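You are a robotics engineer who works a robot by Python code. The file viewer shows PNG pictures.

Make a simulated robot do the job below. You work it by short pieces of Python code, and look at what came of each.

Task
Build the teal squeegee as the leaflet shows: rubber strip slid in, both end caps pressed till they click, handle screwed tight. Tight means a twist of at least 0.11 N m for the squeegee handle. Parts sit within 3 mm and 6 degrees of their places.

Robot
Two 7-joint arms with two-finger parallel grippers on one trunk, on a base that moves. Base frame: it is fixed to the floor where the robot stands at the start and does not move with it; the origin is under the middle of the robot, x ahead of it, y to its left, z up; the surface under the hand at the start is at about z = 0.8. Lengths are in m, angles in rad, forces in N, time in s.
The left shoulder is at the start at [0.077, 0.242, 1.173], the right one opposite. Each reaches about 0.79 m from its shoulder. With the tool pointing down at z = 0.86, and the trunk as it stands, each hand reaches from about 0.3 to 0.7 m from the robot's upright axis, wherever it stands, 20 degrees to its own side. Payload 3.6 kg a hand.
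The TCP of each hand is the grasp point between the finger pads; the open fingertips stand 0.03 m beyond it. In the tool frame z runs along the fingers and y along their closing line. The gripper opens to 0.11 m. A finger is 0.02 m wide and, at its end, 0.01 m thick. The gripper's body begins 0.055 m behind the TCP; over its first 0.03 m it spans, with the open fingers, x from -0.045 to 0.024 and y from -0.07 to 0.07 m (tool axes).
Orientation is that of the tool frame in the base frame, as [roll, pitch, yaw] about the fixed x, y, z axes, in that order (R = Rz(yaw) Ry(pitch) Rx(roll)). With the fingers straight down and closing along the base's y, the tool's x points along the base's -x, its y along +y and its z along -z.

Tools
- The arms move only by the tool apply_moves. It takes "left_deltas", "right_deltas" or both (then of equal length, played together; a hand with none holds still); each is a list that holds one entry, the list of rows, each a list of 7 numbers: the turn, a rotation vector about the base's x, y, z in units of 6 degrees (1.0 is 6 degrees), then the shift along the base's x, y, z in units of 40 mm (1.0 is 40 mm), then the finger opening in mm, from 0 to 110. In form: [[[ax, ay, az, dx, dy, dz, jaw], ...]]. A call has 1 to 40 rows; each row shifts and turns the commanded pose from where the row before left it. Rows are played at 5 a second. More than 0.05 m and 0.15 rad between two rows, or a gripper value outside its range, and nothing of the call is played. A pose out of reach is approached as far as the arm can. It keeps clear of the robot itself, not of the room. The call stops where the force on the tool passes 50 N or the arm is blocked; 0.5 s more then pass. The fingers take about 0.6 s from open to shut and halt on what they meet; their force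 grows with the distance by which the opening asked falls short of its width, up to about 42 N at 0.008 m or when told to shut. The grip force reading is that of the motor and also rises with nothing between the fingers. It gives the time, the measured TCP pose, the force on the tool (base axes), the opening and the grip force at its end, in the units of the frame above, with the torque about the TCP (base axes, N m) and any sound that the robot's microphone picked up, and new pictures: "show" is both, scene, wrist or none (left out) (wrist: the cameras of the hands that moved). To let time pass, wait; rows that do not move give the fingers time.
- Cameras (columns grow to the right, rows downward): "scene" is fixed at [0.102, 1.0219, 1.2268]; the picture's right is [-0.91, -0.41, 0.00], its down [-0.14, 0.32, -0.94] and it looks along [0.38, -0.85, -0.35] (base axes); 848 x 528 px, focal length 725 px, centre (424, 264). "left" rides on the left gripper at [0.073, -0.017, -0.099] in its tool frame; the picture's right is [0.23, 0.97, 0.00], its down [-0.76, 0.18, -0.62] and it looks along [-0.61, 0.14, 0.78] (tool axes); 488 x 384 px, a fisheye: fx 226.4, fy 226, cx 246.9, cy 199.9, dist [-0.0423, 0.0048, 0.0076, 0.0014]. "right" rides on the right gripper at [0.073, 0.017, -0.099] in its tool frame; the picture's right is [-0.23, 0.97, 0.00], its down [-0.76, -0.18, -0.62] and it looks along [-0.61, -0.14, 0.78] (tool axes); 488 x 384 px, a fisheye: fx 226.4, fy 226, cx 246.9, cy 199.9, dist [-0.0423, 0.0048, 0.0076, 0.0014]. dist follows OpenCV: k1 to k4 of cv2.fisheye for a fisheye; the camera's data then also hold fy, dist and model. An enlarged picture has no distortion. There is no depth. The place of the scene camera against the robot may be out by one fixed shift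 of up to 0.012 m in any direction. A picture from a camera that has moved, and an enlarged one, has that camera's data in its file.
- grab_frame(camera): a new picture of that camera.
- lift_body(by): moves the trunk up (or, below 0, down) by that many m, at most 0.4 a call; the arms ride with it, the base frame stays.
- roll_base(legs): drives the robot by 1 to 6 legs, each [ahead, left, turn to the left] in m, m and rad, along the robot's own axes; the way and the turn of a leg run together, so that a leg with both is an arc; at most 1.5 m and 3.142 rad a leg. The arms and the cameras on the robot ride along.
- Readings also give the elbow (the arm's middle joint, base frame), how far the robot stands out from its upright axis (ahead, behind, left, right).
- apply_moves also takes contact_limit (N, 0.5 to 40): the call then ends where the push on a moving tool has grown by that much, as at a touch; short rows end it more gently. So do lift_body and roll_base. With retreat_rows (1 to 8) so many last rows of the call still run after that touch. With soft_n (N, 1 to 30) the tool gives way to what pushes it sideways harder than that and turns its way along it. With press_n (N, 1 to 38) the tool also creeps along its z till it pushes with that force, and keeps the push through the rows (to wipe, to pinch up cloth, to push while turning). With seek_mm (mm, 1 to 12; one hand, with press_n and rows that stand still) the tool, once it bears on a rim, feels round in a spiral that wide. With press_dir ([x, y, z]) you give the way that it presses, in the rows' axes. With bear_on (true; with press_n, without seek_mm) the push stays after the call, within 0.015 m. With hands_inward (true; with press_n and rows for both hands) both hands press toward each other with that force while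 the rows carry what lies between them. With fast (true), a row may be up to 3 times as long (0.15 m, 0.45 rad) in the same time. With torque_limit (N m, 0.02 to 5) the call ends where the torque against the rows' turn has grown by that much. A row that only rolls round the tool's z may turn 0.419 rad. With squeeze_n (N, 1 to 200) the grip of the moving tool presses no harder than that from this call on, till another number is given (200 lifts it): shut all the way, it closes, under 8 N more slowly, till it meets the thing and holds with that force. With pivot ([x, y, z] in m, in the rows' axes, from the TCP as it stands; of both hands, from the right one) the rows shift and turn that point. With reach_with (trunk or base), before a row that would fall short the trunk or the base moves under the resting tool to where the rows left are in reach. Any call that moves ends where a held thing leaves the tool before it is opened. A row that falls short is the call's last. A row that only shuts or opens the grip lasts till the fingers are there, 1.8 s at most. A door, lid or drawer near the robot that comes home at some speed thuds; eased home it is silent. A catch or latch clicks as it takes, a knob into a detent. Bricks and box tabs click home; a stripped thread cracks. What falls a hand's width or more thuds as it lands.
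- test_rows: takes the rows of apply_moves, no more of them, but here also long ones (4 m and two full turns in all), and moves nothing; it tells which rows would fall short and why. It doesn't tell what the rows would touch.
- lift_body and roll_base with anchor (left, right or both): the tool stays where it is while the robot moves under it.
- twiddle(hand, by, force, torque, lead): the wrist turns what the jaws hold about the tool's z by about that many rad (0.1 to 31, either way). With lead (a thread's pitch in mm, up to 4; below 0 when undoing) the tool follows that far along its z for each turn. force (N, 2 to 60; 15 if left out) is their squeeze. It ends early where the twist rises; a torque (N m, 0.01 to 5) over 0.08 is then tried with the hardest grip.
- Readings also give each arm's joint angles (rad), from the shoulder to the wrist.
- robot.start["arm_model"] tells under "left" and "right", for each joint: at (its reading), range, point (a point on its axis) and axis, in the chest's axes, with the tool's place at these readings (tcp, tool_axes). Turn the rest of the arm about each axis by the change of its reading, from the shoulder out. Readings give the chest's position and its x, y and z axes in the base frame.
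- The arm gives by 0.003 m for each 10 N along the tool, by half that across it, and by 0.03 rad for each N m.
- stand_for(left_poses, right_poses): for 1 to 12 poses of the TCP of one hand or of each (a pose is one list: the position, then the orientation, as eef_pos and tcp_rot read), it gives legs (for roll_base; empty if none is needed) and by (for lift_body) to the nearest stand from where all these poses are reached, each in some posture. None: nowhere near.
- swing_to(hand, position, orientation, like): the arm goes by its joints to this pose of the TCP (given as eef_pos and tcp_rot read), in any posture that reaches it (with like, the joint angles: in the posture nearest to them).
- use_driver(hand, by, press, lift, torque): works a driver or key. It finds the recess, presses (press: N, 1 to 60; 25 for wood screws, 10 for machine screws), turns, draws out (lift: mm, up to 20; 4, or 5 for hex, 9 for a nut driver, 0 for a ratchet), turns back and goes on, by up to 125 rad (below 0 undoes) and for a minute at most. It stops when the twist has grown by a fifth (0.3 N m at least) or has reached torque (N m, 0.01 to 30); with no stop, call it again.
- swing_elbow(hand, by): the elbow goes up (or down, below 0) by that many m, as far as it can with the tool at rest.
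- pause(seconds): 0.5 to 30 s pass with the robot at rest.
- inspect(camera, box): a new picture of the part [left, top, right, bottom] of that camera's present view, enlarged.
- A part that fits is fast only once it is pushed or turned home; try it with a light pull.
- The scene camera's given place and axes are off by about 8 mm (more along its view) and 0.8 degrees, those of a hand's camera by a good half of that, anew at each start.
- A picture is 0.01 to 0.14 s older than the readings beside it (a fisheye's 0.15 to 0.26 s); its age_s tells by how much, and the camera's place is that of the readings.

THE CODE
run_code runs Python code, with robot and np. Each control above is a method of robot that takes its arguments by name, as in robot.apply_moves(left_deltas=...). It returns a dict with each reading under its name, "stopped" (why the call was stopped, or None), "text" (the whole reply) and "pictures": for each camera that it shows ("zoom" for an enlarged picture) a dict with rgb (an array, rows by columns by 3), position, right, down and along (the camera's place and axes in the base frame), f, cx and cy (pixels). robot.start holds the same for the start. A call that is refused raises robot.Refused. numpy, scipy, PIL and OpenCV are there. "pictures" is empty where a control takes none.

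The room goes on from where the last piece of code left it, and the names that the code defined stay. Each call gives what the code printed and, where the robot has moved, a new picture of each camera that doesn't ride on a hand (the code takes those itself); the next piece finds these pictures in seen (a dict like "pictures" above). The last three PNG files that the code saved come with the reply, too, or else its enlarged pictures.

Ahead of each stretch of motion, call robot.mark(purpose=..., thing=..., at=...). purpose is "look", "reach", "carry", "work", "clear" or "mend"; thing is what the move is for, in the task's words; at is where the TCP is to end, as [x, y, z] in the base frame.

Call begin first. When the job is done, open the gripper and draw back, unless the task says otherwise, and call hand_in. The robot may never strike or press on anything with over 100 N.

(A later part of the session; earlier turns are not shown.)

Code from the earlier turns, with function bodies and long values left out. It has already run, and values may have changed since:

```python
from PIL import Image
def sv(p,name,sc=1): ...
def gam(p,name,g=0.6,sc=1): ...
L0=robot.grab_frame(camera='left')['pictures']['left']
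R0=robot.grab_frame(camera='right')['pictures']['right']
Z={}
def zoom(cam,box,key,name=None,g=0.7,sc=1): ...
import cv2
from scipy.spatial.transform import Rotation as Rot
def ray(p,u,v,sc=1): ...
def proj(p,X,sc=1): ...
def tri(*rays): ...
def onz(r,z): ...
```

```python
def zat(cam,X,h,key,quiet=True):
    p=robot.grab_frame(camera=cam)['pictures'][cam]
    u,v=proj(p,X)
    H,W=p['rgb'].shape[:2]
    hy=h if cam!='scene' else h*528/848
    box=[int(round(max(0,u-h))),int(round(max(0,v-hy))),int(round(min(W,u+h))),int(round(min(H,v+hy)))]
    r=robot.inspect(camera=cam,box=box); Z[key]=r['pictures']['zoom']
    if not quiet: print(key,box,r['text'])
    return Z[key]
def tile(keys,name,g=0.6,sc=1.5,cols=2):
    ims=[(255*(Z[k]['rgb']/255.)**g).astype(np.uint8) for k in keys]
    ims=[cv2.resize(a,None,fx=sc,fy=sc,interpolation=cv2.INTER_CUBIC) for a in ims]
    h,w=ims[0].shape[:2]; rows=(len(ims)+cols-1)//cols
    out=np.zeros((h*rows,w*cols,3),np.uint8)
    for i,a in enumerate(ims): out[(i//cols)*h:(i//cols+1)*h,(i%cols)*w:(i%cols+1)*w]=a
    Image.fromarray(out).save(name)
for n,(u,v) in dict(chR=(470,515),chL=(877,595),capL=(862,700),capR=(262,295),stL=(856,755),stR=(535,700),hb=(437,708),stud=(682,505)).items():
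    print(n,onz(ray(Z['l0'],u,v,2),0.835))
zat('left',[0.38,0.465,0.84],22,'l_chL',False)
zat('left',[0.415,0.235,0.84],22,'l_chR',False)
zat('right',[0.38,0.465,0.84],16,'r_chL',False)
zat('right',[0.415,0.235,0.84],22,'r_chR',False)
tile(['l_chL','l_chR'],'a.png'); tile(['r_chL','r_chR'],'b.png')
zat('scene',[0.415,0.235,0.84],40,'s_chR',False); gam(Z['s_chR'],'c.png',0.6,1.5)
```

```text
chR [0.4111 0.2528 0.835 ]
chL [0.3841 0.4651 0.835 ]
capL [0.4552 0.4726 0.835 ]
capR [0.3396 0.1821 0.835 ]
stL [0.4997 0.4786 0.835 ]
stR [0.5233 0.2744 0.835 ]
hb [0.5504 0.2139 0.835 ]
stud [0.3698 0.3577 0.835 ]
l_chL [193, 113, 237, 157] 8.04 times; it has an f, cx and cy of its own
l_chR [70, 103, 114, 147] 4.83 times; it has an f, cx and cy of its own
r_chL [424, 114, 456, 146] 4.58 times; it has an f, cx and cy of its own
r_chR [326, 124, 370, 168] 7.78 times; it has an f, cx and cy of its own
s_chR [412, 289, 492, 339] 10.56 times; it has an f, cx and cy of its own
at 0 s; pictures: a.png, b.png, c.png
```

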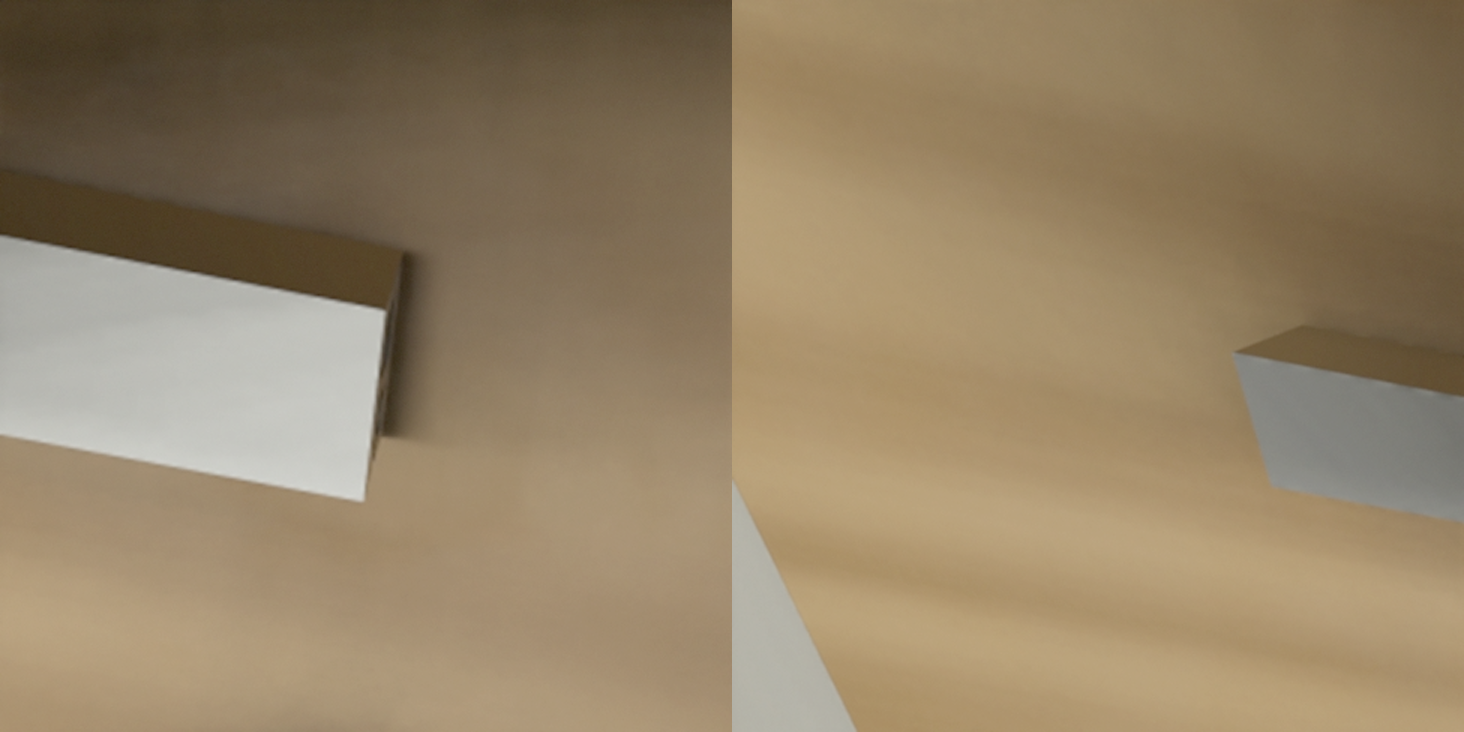

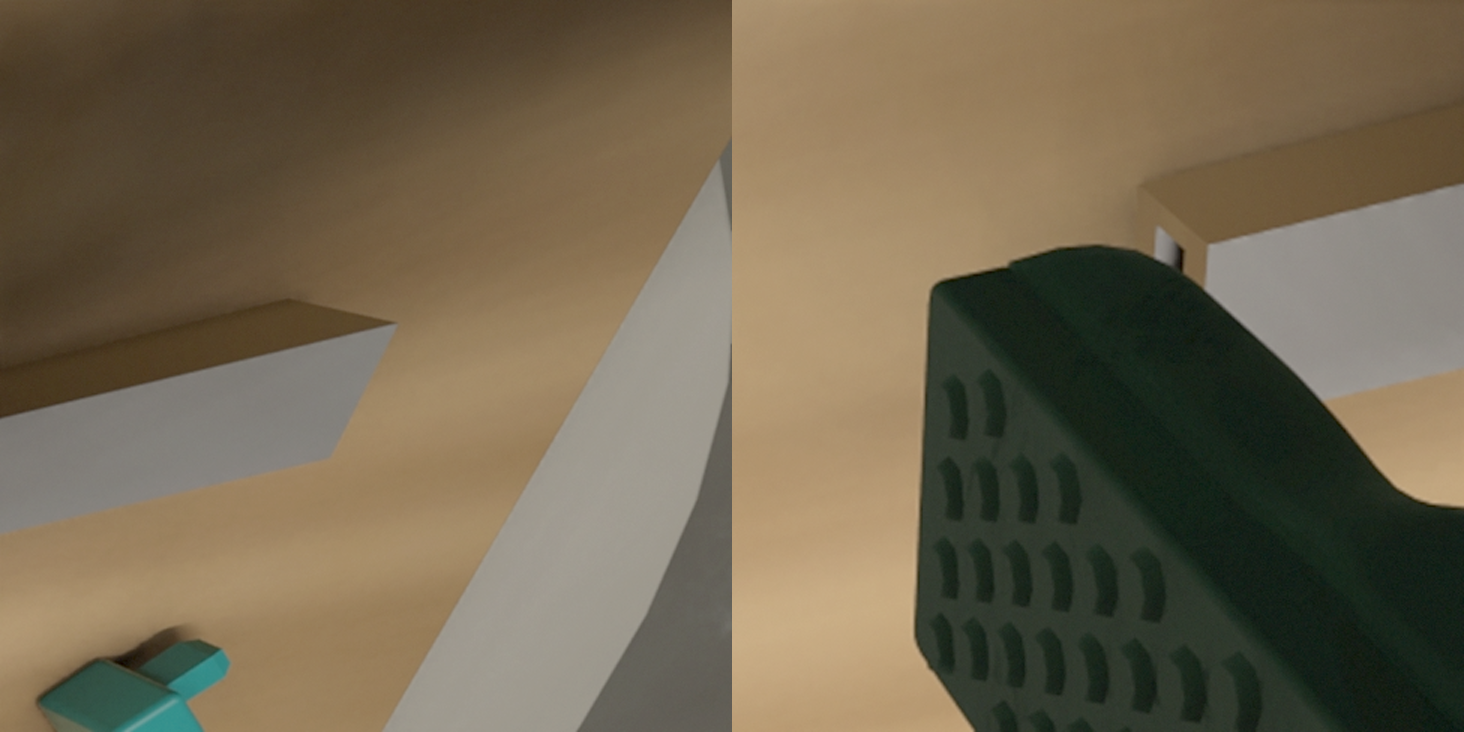

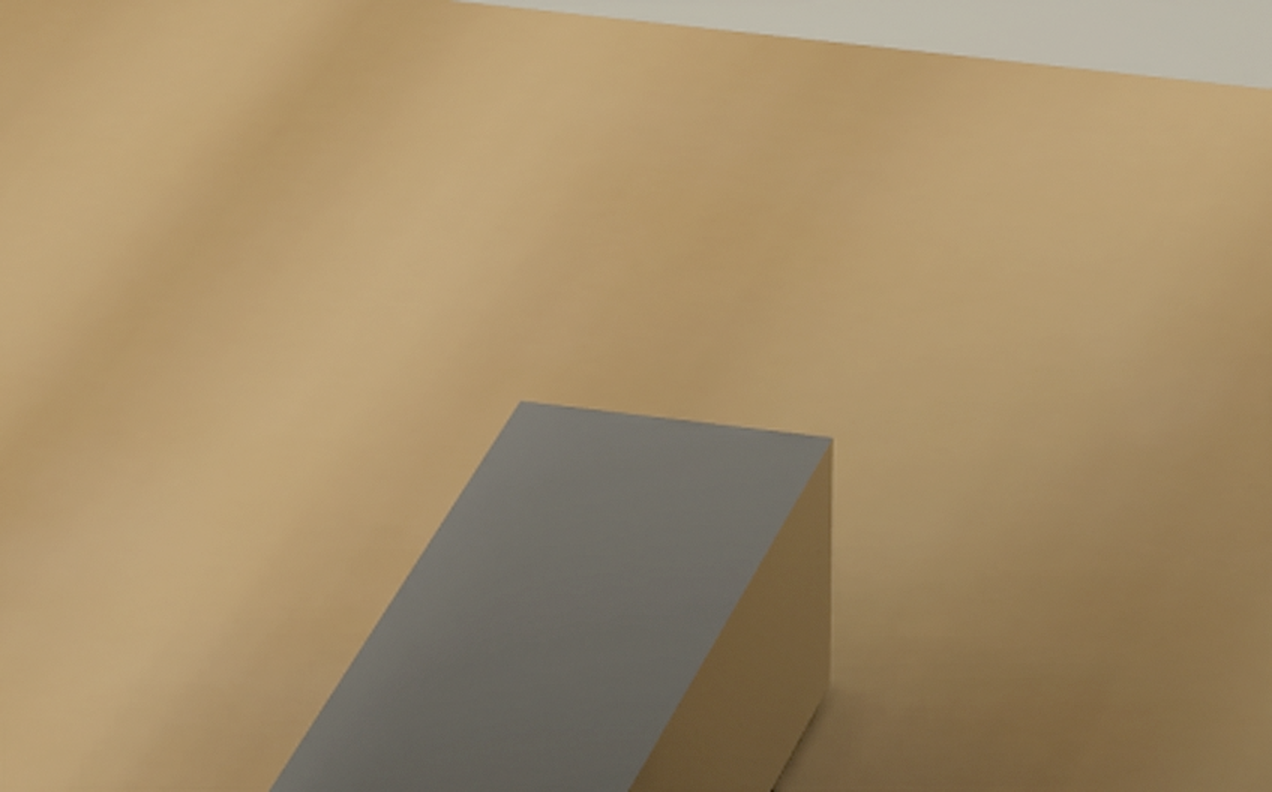

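```python
zat('left',[0.475,0.472,0.838],22,'l_capL',False)
zat('left',[0.34,0.182,0.835],16,'l_capR',False)
zat('right',[0.475,0.472,0.838],16,'r_capL',False)
zat('right',[0.34,0.182,0.835],20,'r_capR',False)
tile(['l_capL','l_capR'],'a.png'); tile(['r_capL','r_capR'],'b.png')
zat('left',[0.535,0.245,0.835],22,'l_stR',False)
zat('right',[0.535,0.245,0.835],26,'r_stR',False)
tile(['l_stR','r_stR'],'c.png')
```

```text
l_capL [183, 161, 227, 205] 8.04 times; it has an f, cx and cy of its own
l_capR [58, 67, 90, 99] 4.49 times; it has an f, cx and cy of its own
r_capL [416, 152, 448, 184] 5.83 times; it has an f, cx and cy of its own
r_capR [299, 84, 339, 124] 8.04 times; it has an f, cx and cy of its own
l_stR [77, 156, 121, 200] 6.14 times; it has an f, cx and cy of its own
r_stR [318, 172, 370, 224] 7.39 times; it has an f, cx and cy of its own
at 0 s; pictures: a.png, b.png, c.png
```

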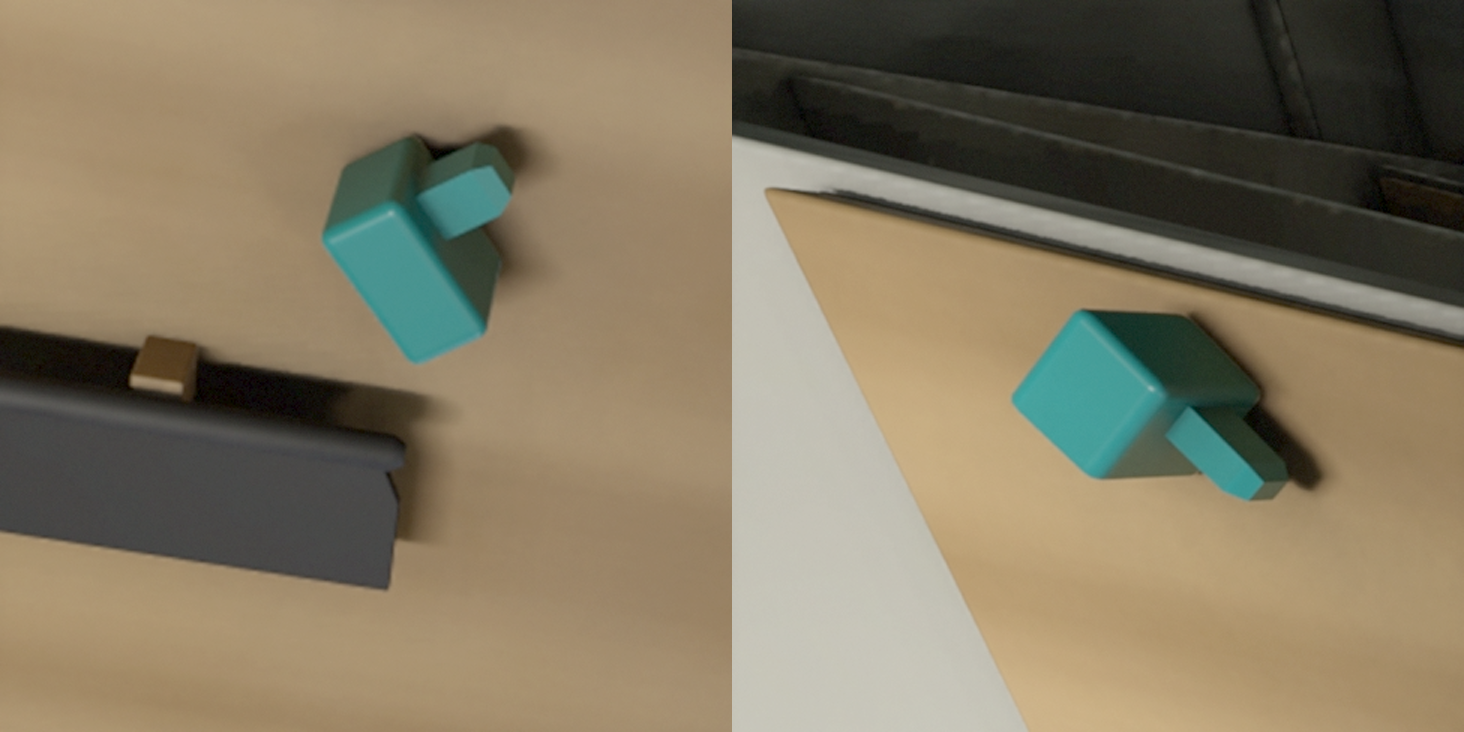

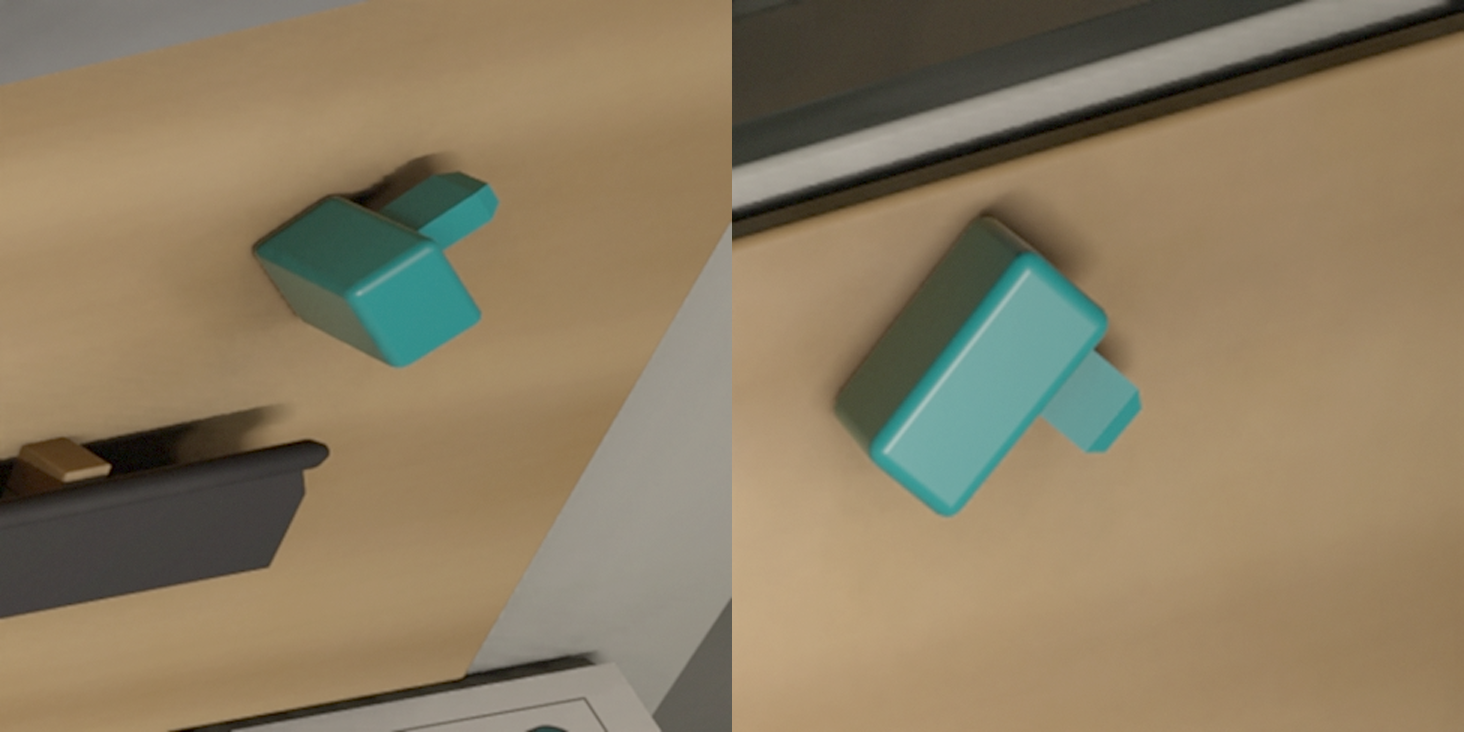

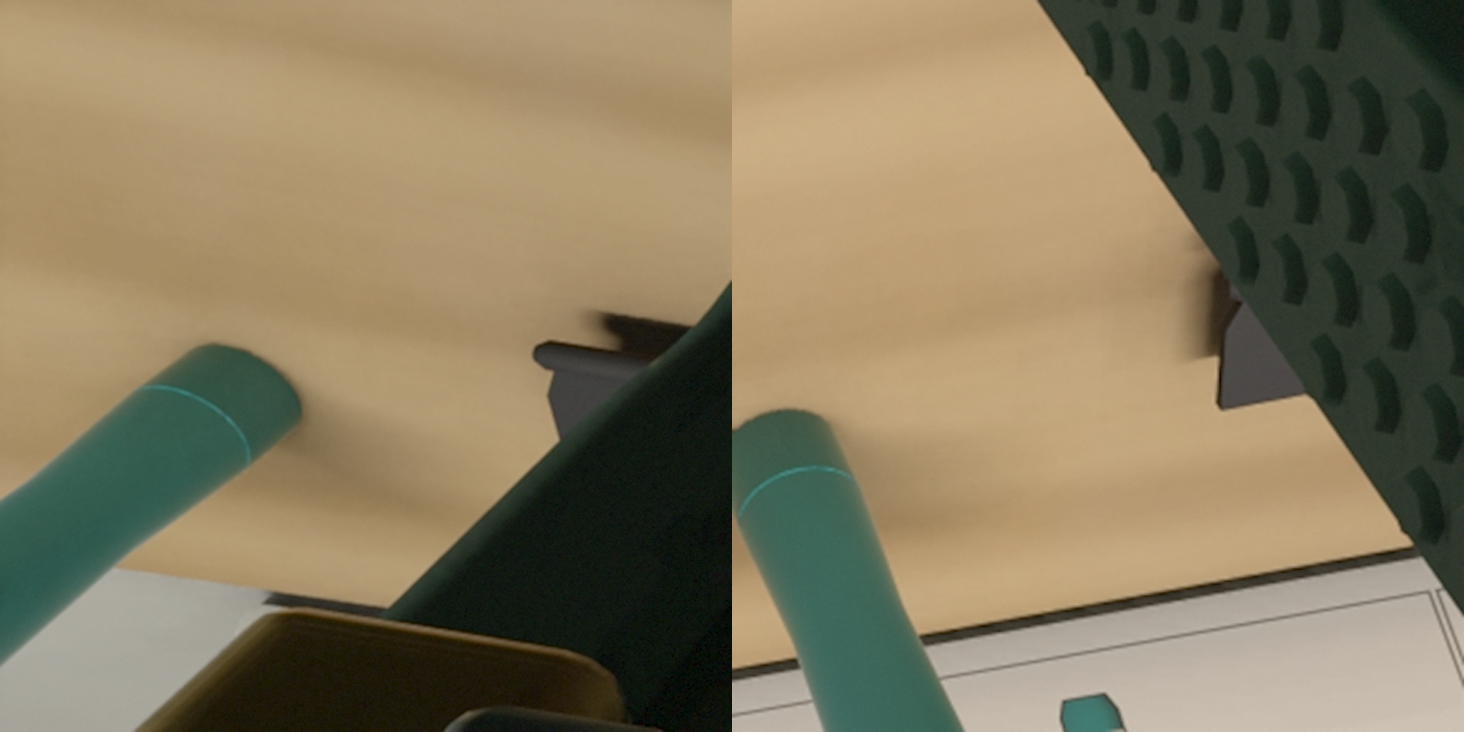

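```python
def Tof(r,h): 
    return np.array(r[h+'_eef_pos'],float), Rot.from_euler('xyz',r[h+'_tcp_rot']).as_matrix()
pL,RL=Tof(robot.start,'left'); pR,RR=Tof(robot.start,'right')
print(pL,robot.start['left_tcp_rot'])
def overlay(key,pts,sc=1.5,g=0.5,lines=()):
    a=(255*(Z[key]['rgb']/255.)**g).astype(np.uint8)
    a=cv2.resize(a,None,fx=sc,fy=sc,interpolation=cv2.INTER_CUBIC)
    P=cor(Z[key]) if 'cor' in globals() else Z[key]
    for X in pts:
        u,v=proj(P,X,sc)
        if abs(u)<1e4 and abs(v)<1e4: cv2.drawMarker(a,(int(round(u)),int(round(v))),(255,0,0),cv2.MARKER_CROSS,9,1)
    for A,B in lines:
        u=proj(P,A,sc);w=proj(P,B,sc)
        if max(abs(u).max(),abs(w).max())<3e4: cv2.line(a,tuple(int(round(t)) for t in u),tuple(int(round(t)) for t in w),(255,60,60),1,cv2.LINE_AA)
    return a
def tips(p,R,o): return [p+R@np.array([sx*0.01,sy*o/2,0.03]) for sx in(-1,1) for sy in(-1,1)]
ims=[]
for h,p,R in (('left',pL,RL),('right',pR,RR)):
    row=[]
    for s in (-1,1):
        k=f'{h}_tip{s}'
        zat(h,p+R@[0,s*0.055,0.022],30,k); row.append(overlay(k,tips(p,R,0.11)))
    ims.append(np.hstack(row))
Image.fromarray(ims[0]).save('a.png');Image.fromarray(ims[1]).save('b.png')
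zat('scene',pL+[0,0,-0.01],90,'s_tips'); Image.fromarray(overlay('s_tips',tips(pL,RL,0.11),g=0.4)).save('c.png')
```

```text
[0.3112 0.4945 1.07  ] [-3.14, -0.001, -3.04]
at 0 s; pictures: a.png, b.png, c.png
```

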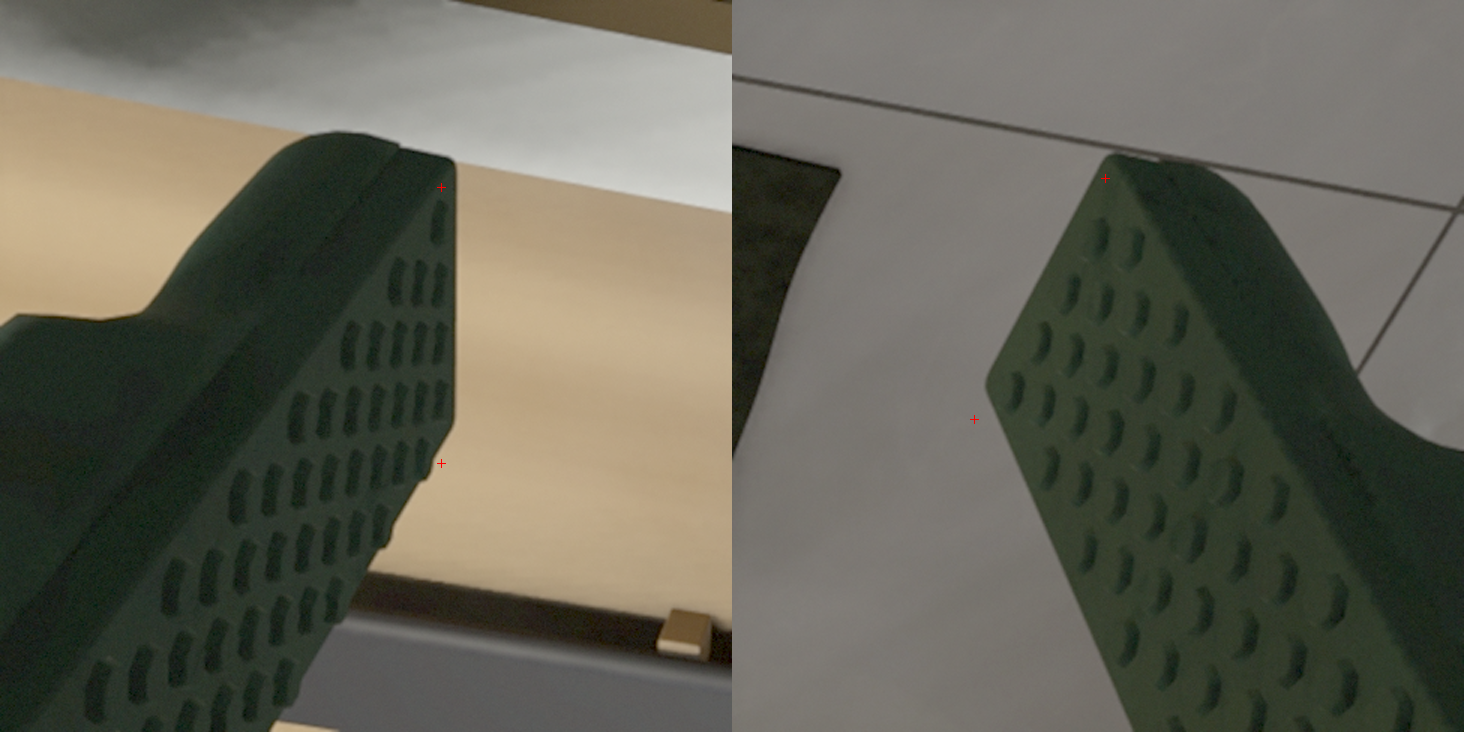

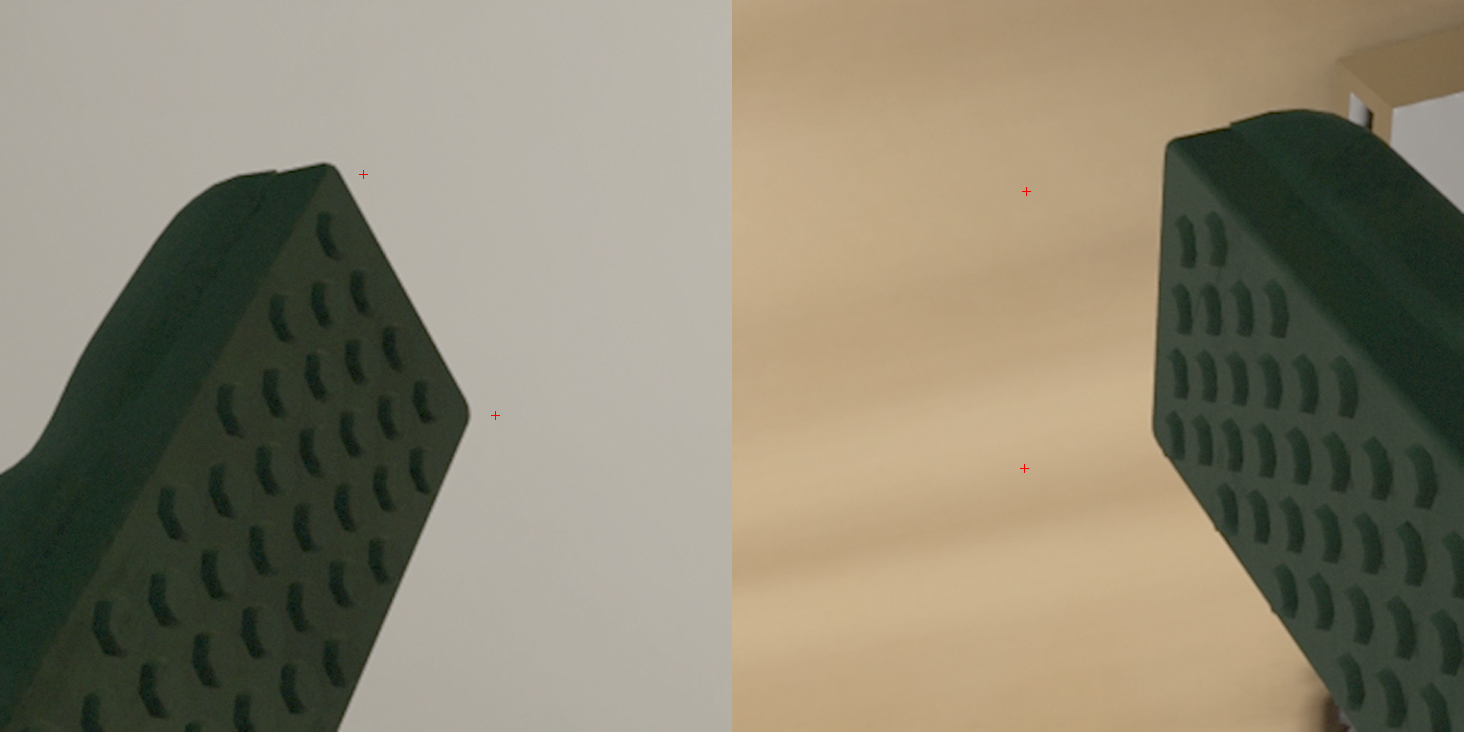

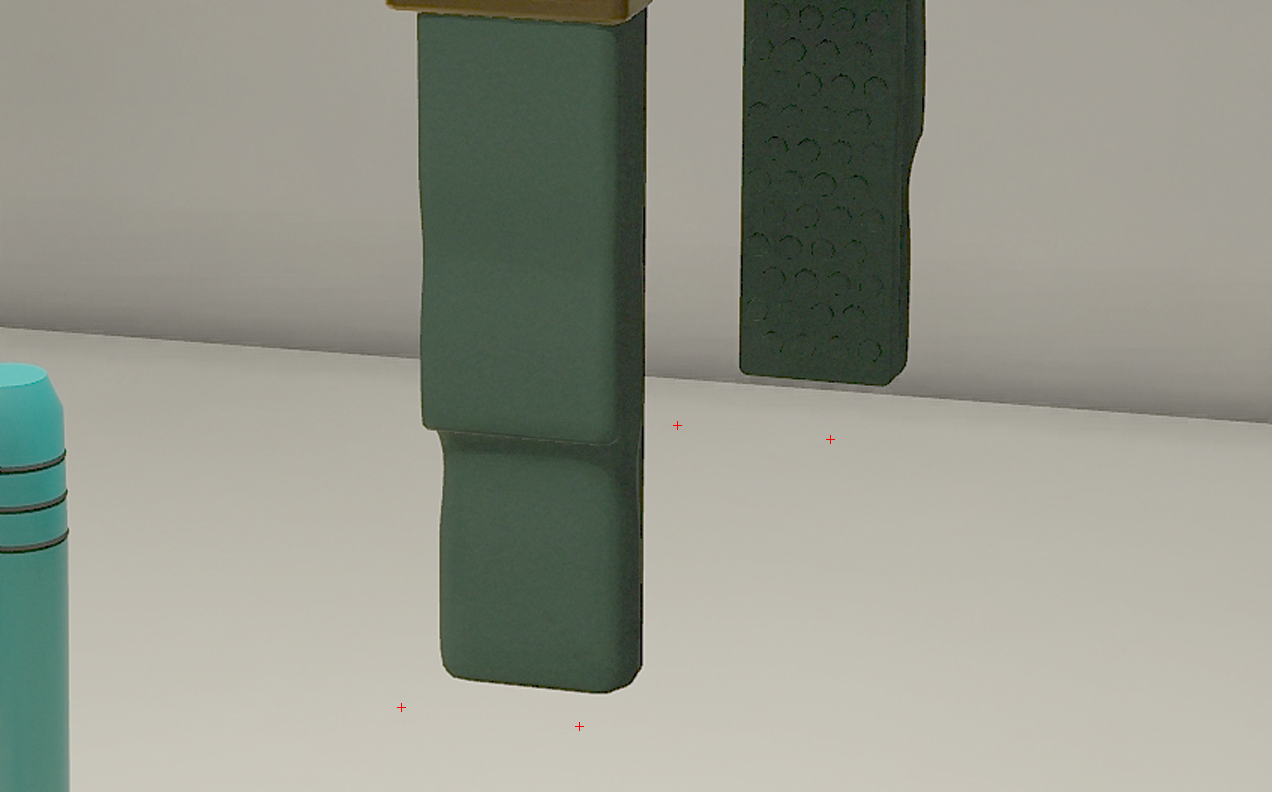

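```python
S0=robot.grab_frame(camera='scene')['pictures']['scene']
bc={'B1':tri(ray(S0,482,485),ray(L0,537,168,2),ray(R0,916,163,2)),'B2':tri(ray(S0,191,431),ray(L0,476,446,2),ray(R0,882,386,2)),'B3':tri(ray(S0,349,279),ray(R0,594,453,2))}
print(bc)
for n,(X,_) in bc.items():
    zat('left',X,16,'l_'+n);zat('right',X,14,'r_'+n);zat('scene',X,40,'s_'+n)
for nm,n in zip('abc',bc):
    ims=[(255*(Z[c+'_'+n]['rgb']/255.)**0.5).astype(np.uint8) for c in 'lrs']
    out=np.zeros((528,488*2+848,3),np.uint8); out[:488,:488]=ims[0]; out[:488,488:976]=ims[1]; out[:,976:]=ims[2]
    Image.fromarray(out).save(nm+'.png')
```

```text
{'B1': (array([0.2735, 0.5178, 0.8208]), [2.7, 5.6, 3.3]), 'B2': (array([0.5609, 0.5603, 0.826 ]), [3.9, 1.3, 2.9]), 'B3': (array([0.6152, 0.1472, 0.8226]), [0.7, 0.7])}
at 0 s; pictures: a.png, b.png, c.png
```

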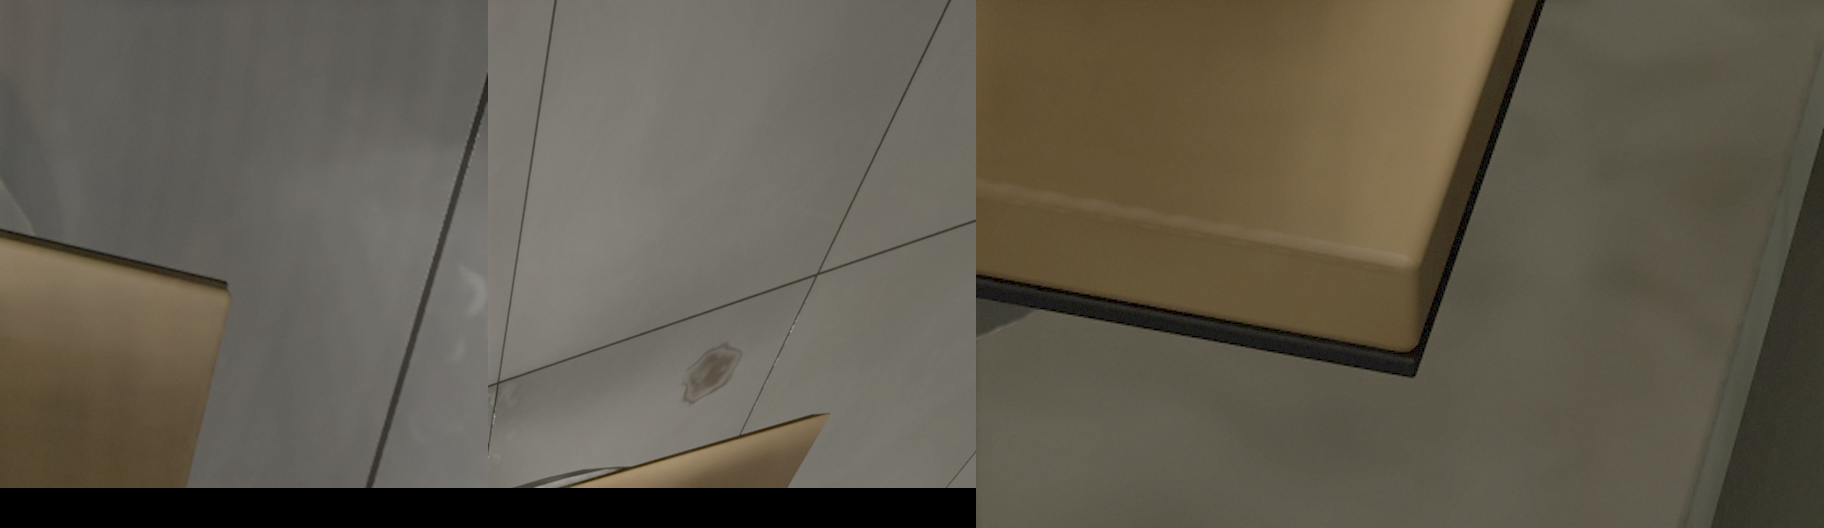

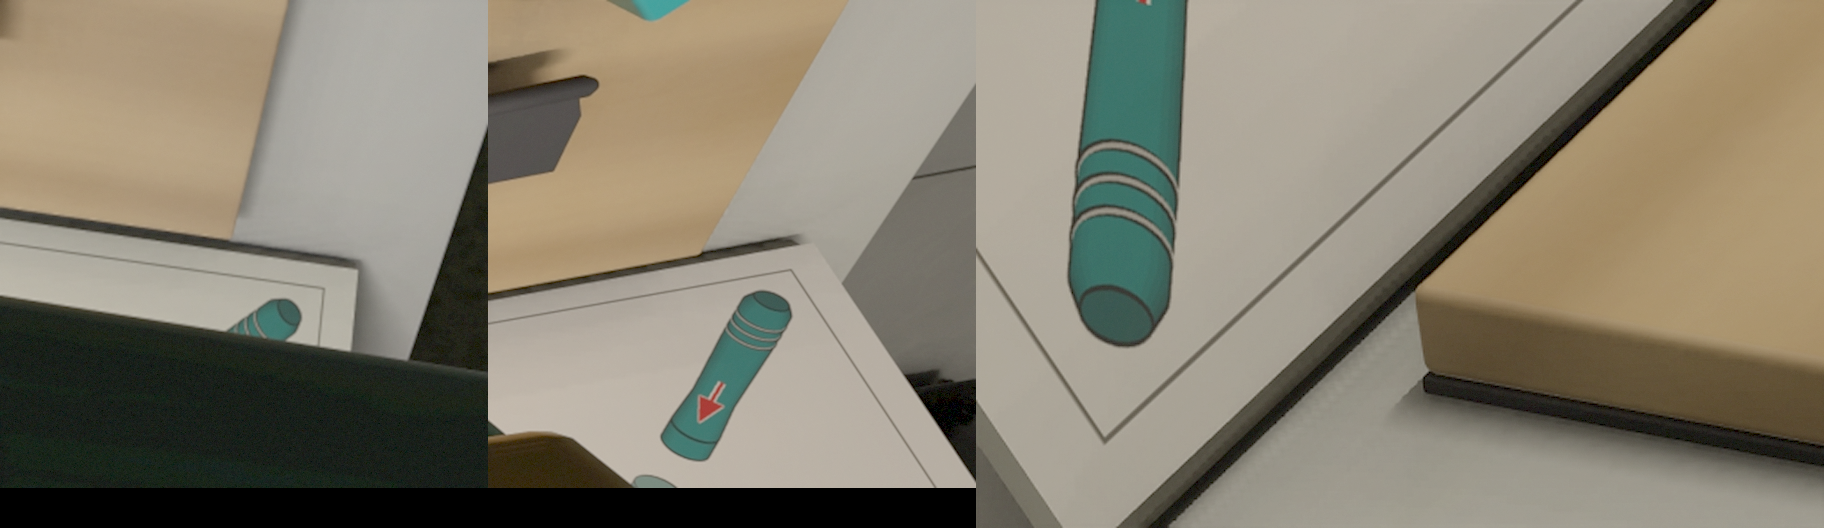

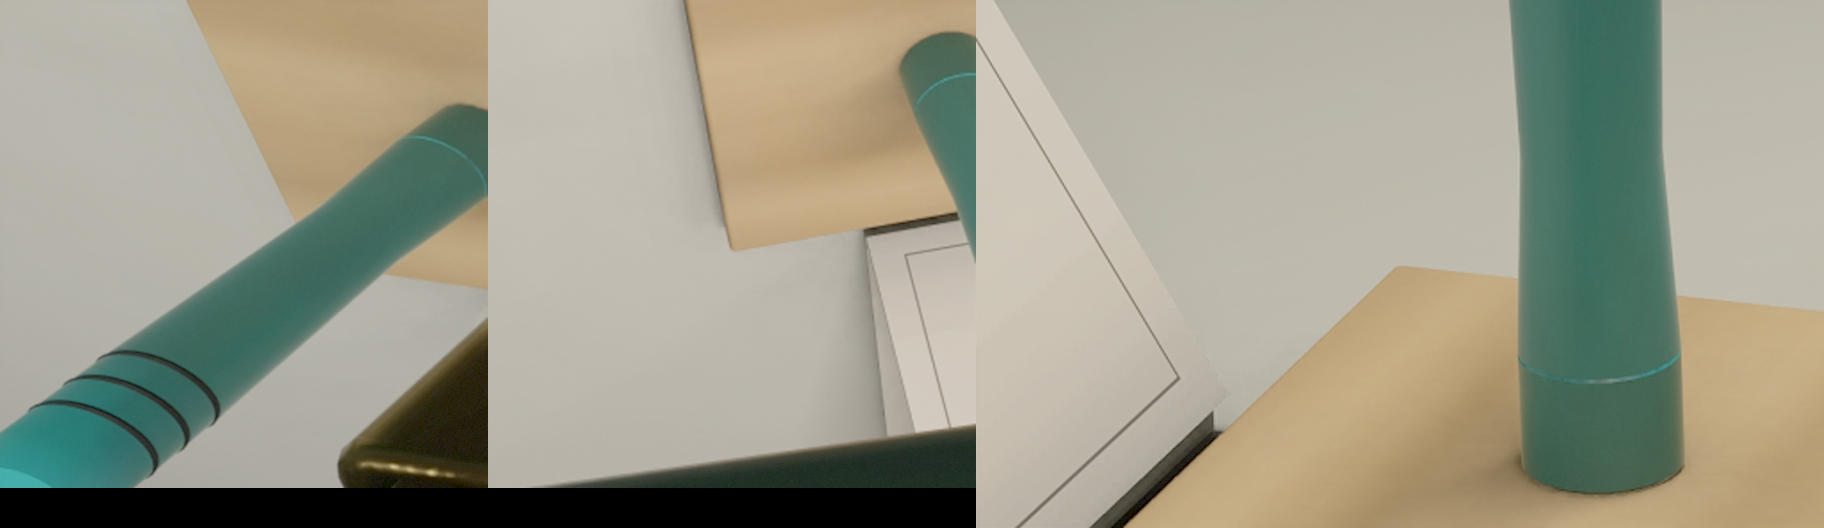

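```python
from scipy.optimize import least_squares
def camof(key):
    return {'l':'left','r':'right','s':'scene'}[key[0]]
CAL={c:np.zeros(6) for c in ('left','right','scene')}
def corp(p,c):
    R=np.array([p['right'],p['down'],p['along']]).T
    U,_,Vt=np.linalg.svd(R);R=U@Vt
    R2=R@Rot.from_rotvec(c[3:]).as_matrix()
    q=dict(p); q['position']=np.array(p['position'])+R@c[:3]; q['right'],q['down'],q['along']=R2.T
    return q
def C(key): return corp(Z[key],CAL[camof(key)])
OBS=[]
def ob(name,key,u,v,sc=1.5,sig=2.0):
    OBS.append((name,key,u,v,sc,sig))
ob('cLn','l_chL',385,311);ob('cLf','l_chL',364,501);ob('cLnb','l_chL',404,252)
ob('cRn','l_chR',1234-732,352);ob('cRf','l_chR',1273-732,486);ob('cRnb','l_chR',1303-732,326)
ob('cLn','r_chL',397,323);ob('cLf','r_chL',331,457);ob('cLnb','r_chL',291,298)
ob('cRn','r_chR',1208-732,245);ob('cRnb','r_chR',1140-732,186,sig=4)
ob('cLn','s_end',750,421);ob('cLf','s_end',362,360);ob('cLnb','s_end',754,718);ob('cLfb','s_end',371,657)
ob('cRn','s_chR',833,438);ob('cRf','s_chR',521,401);ob('cRnb','s_chR',830,688,sig=5)
ob('sLf','l_capL',389,589);ob('sLf','r_capL',269,567);ob('sLf','s_strip',213,391)
ob('sLk','l_capL',398,500,sig=4);ob('sLk','r_capL',305,494,sig=4);ob('sLk','s_strip',383,416,sig=5)
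ob('sRf','r_stR',1222-732,409);ob('sRf','s_strip2',483,340)
ob('sRk','l_stR',546,394,sig=4);ob('sRk','s_strip2',637,358,sig=5);ob('sRk','r_stR',1224-732,335,sig=5)
ob('B0','l_capR',765-732,189,sig=4);ob('B0','s_cap2',1002,272,sig=8);ob('B0','r0',139,678,2,2)
ob('B1','l_B1',231,294,1,4);ob('B1','r_B1',830-488,413,1,2);ob('B1','s_B1',1416-976,266,1,6)
ob('B2','l_B2',232,239,1,3);ob('B2','r_B2',702-488,254,1,3);ob('B2','s_B2',1415-976,287,1,5)
ob('B3','r_B3',733-488,251,1,3);ob('B3','s_B3',1396-976,265,1,5)
ob('P1','l_B2',324,289,1,1);ob('P1','r_B2',792-488,269,1,1);ob('P1','s_B2',1105-976,441,1,1.5)
ob('P2','r_B3',905-488,255,1,1);ob('P2','s_B3',1179-976,378,1,1.5)
ob('P3','l_B2',287,314,1,2);ob('P3','r_B2',768-488,304,1,2);ob('P3','s_B2',1117-976,315,1,3)
# finger tips: (hand,p,R,opening,sx,sy)
TIP=[]
def tip(key,u,v,p,R,o,sx,sy,sc=1.5,sig=4): TIP.append((key,u,v,sc,sig,p.copy(),R.copy(),o,sx,sy))
tip('left_tip-1',456,160,pL,RL,.11,1,-1);tip('left_tip-1',455,424,pL,RL,.11,-1,-1)
tip('left_tip1',1110-732,151,pL,RL,.11,1,1);tip('left_tip1',984-732,384,pL,RL,.11,-1,1)
tip('right_tip-1',332,161,pR,RR,.11,1,-1);tip('right_tip-1',472,412,pR,RR,.11,-1,-1)
tip('right_tip1',1166-732,140,pR,RR,.11,1,1);tip('right_tip1',1152-732,436,pR,RR,.11,-1,1)
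tip('s_tips',740,374,pL,RL,.11,-1,-1,sig=3);tip('s_tips',889,387,pL,RL,.11,1,-1,sig=3)
zat('scene',pR+[0,0,-0.01],50,'s_tipsR'); Image.fromarray(overlay('s_tipsR',tips(pR,RR,0.11),g=0.4)).save('c.png')
for X in tips(pR,RR,0.11): print(X,proj(Z['s_tipsR'],X,1.5))
zat('scene',[0.56,0.21,0.95],40,'s_htop'); gam(Z['s_htop'],'a.png',0.6,1.5)
zat('left',[0.56,0.21,0.95],18,'l_htop'); gam(Z['l_htop'],'b.png',0.6,1.5)
```

```text
[0.3391 0.0172 1.0457] [604.7209 494.361 ]
[0.328  0.1266 1.0458] [446.3318 679.7742]
[0.3192 0.0152 1.0458] [786.8793 503.9884]
[0.3081 0.1246 1.0459] [647.0483 691.6403]
at 0 s; pictures: c.png, a.png, b.png
```

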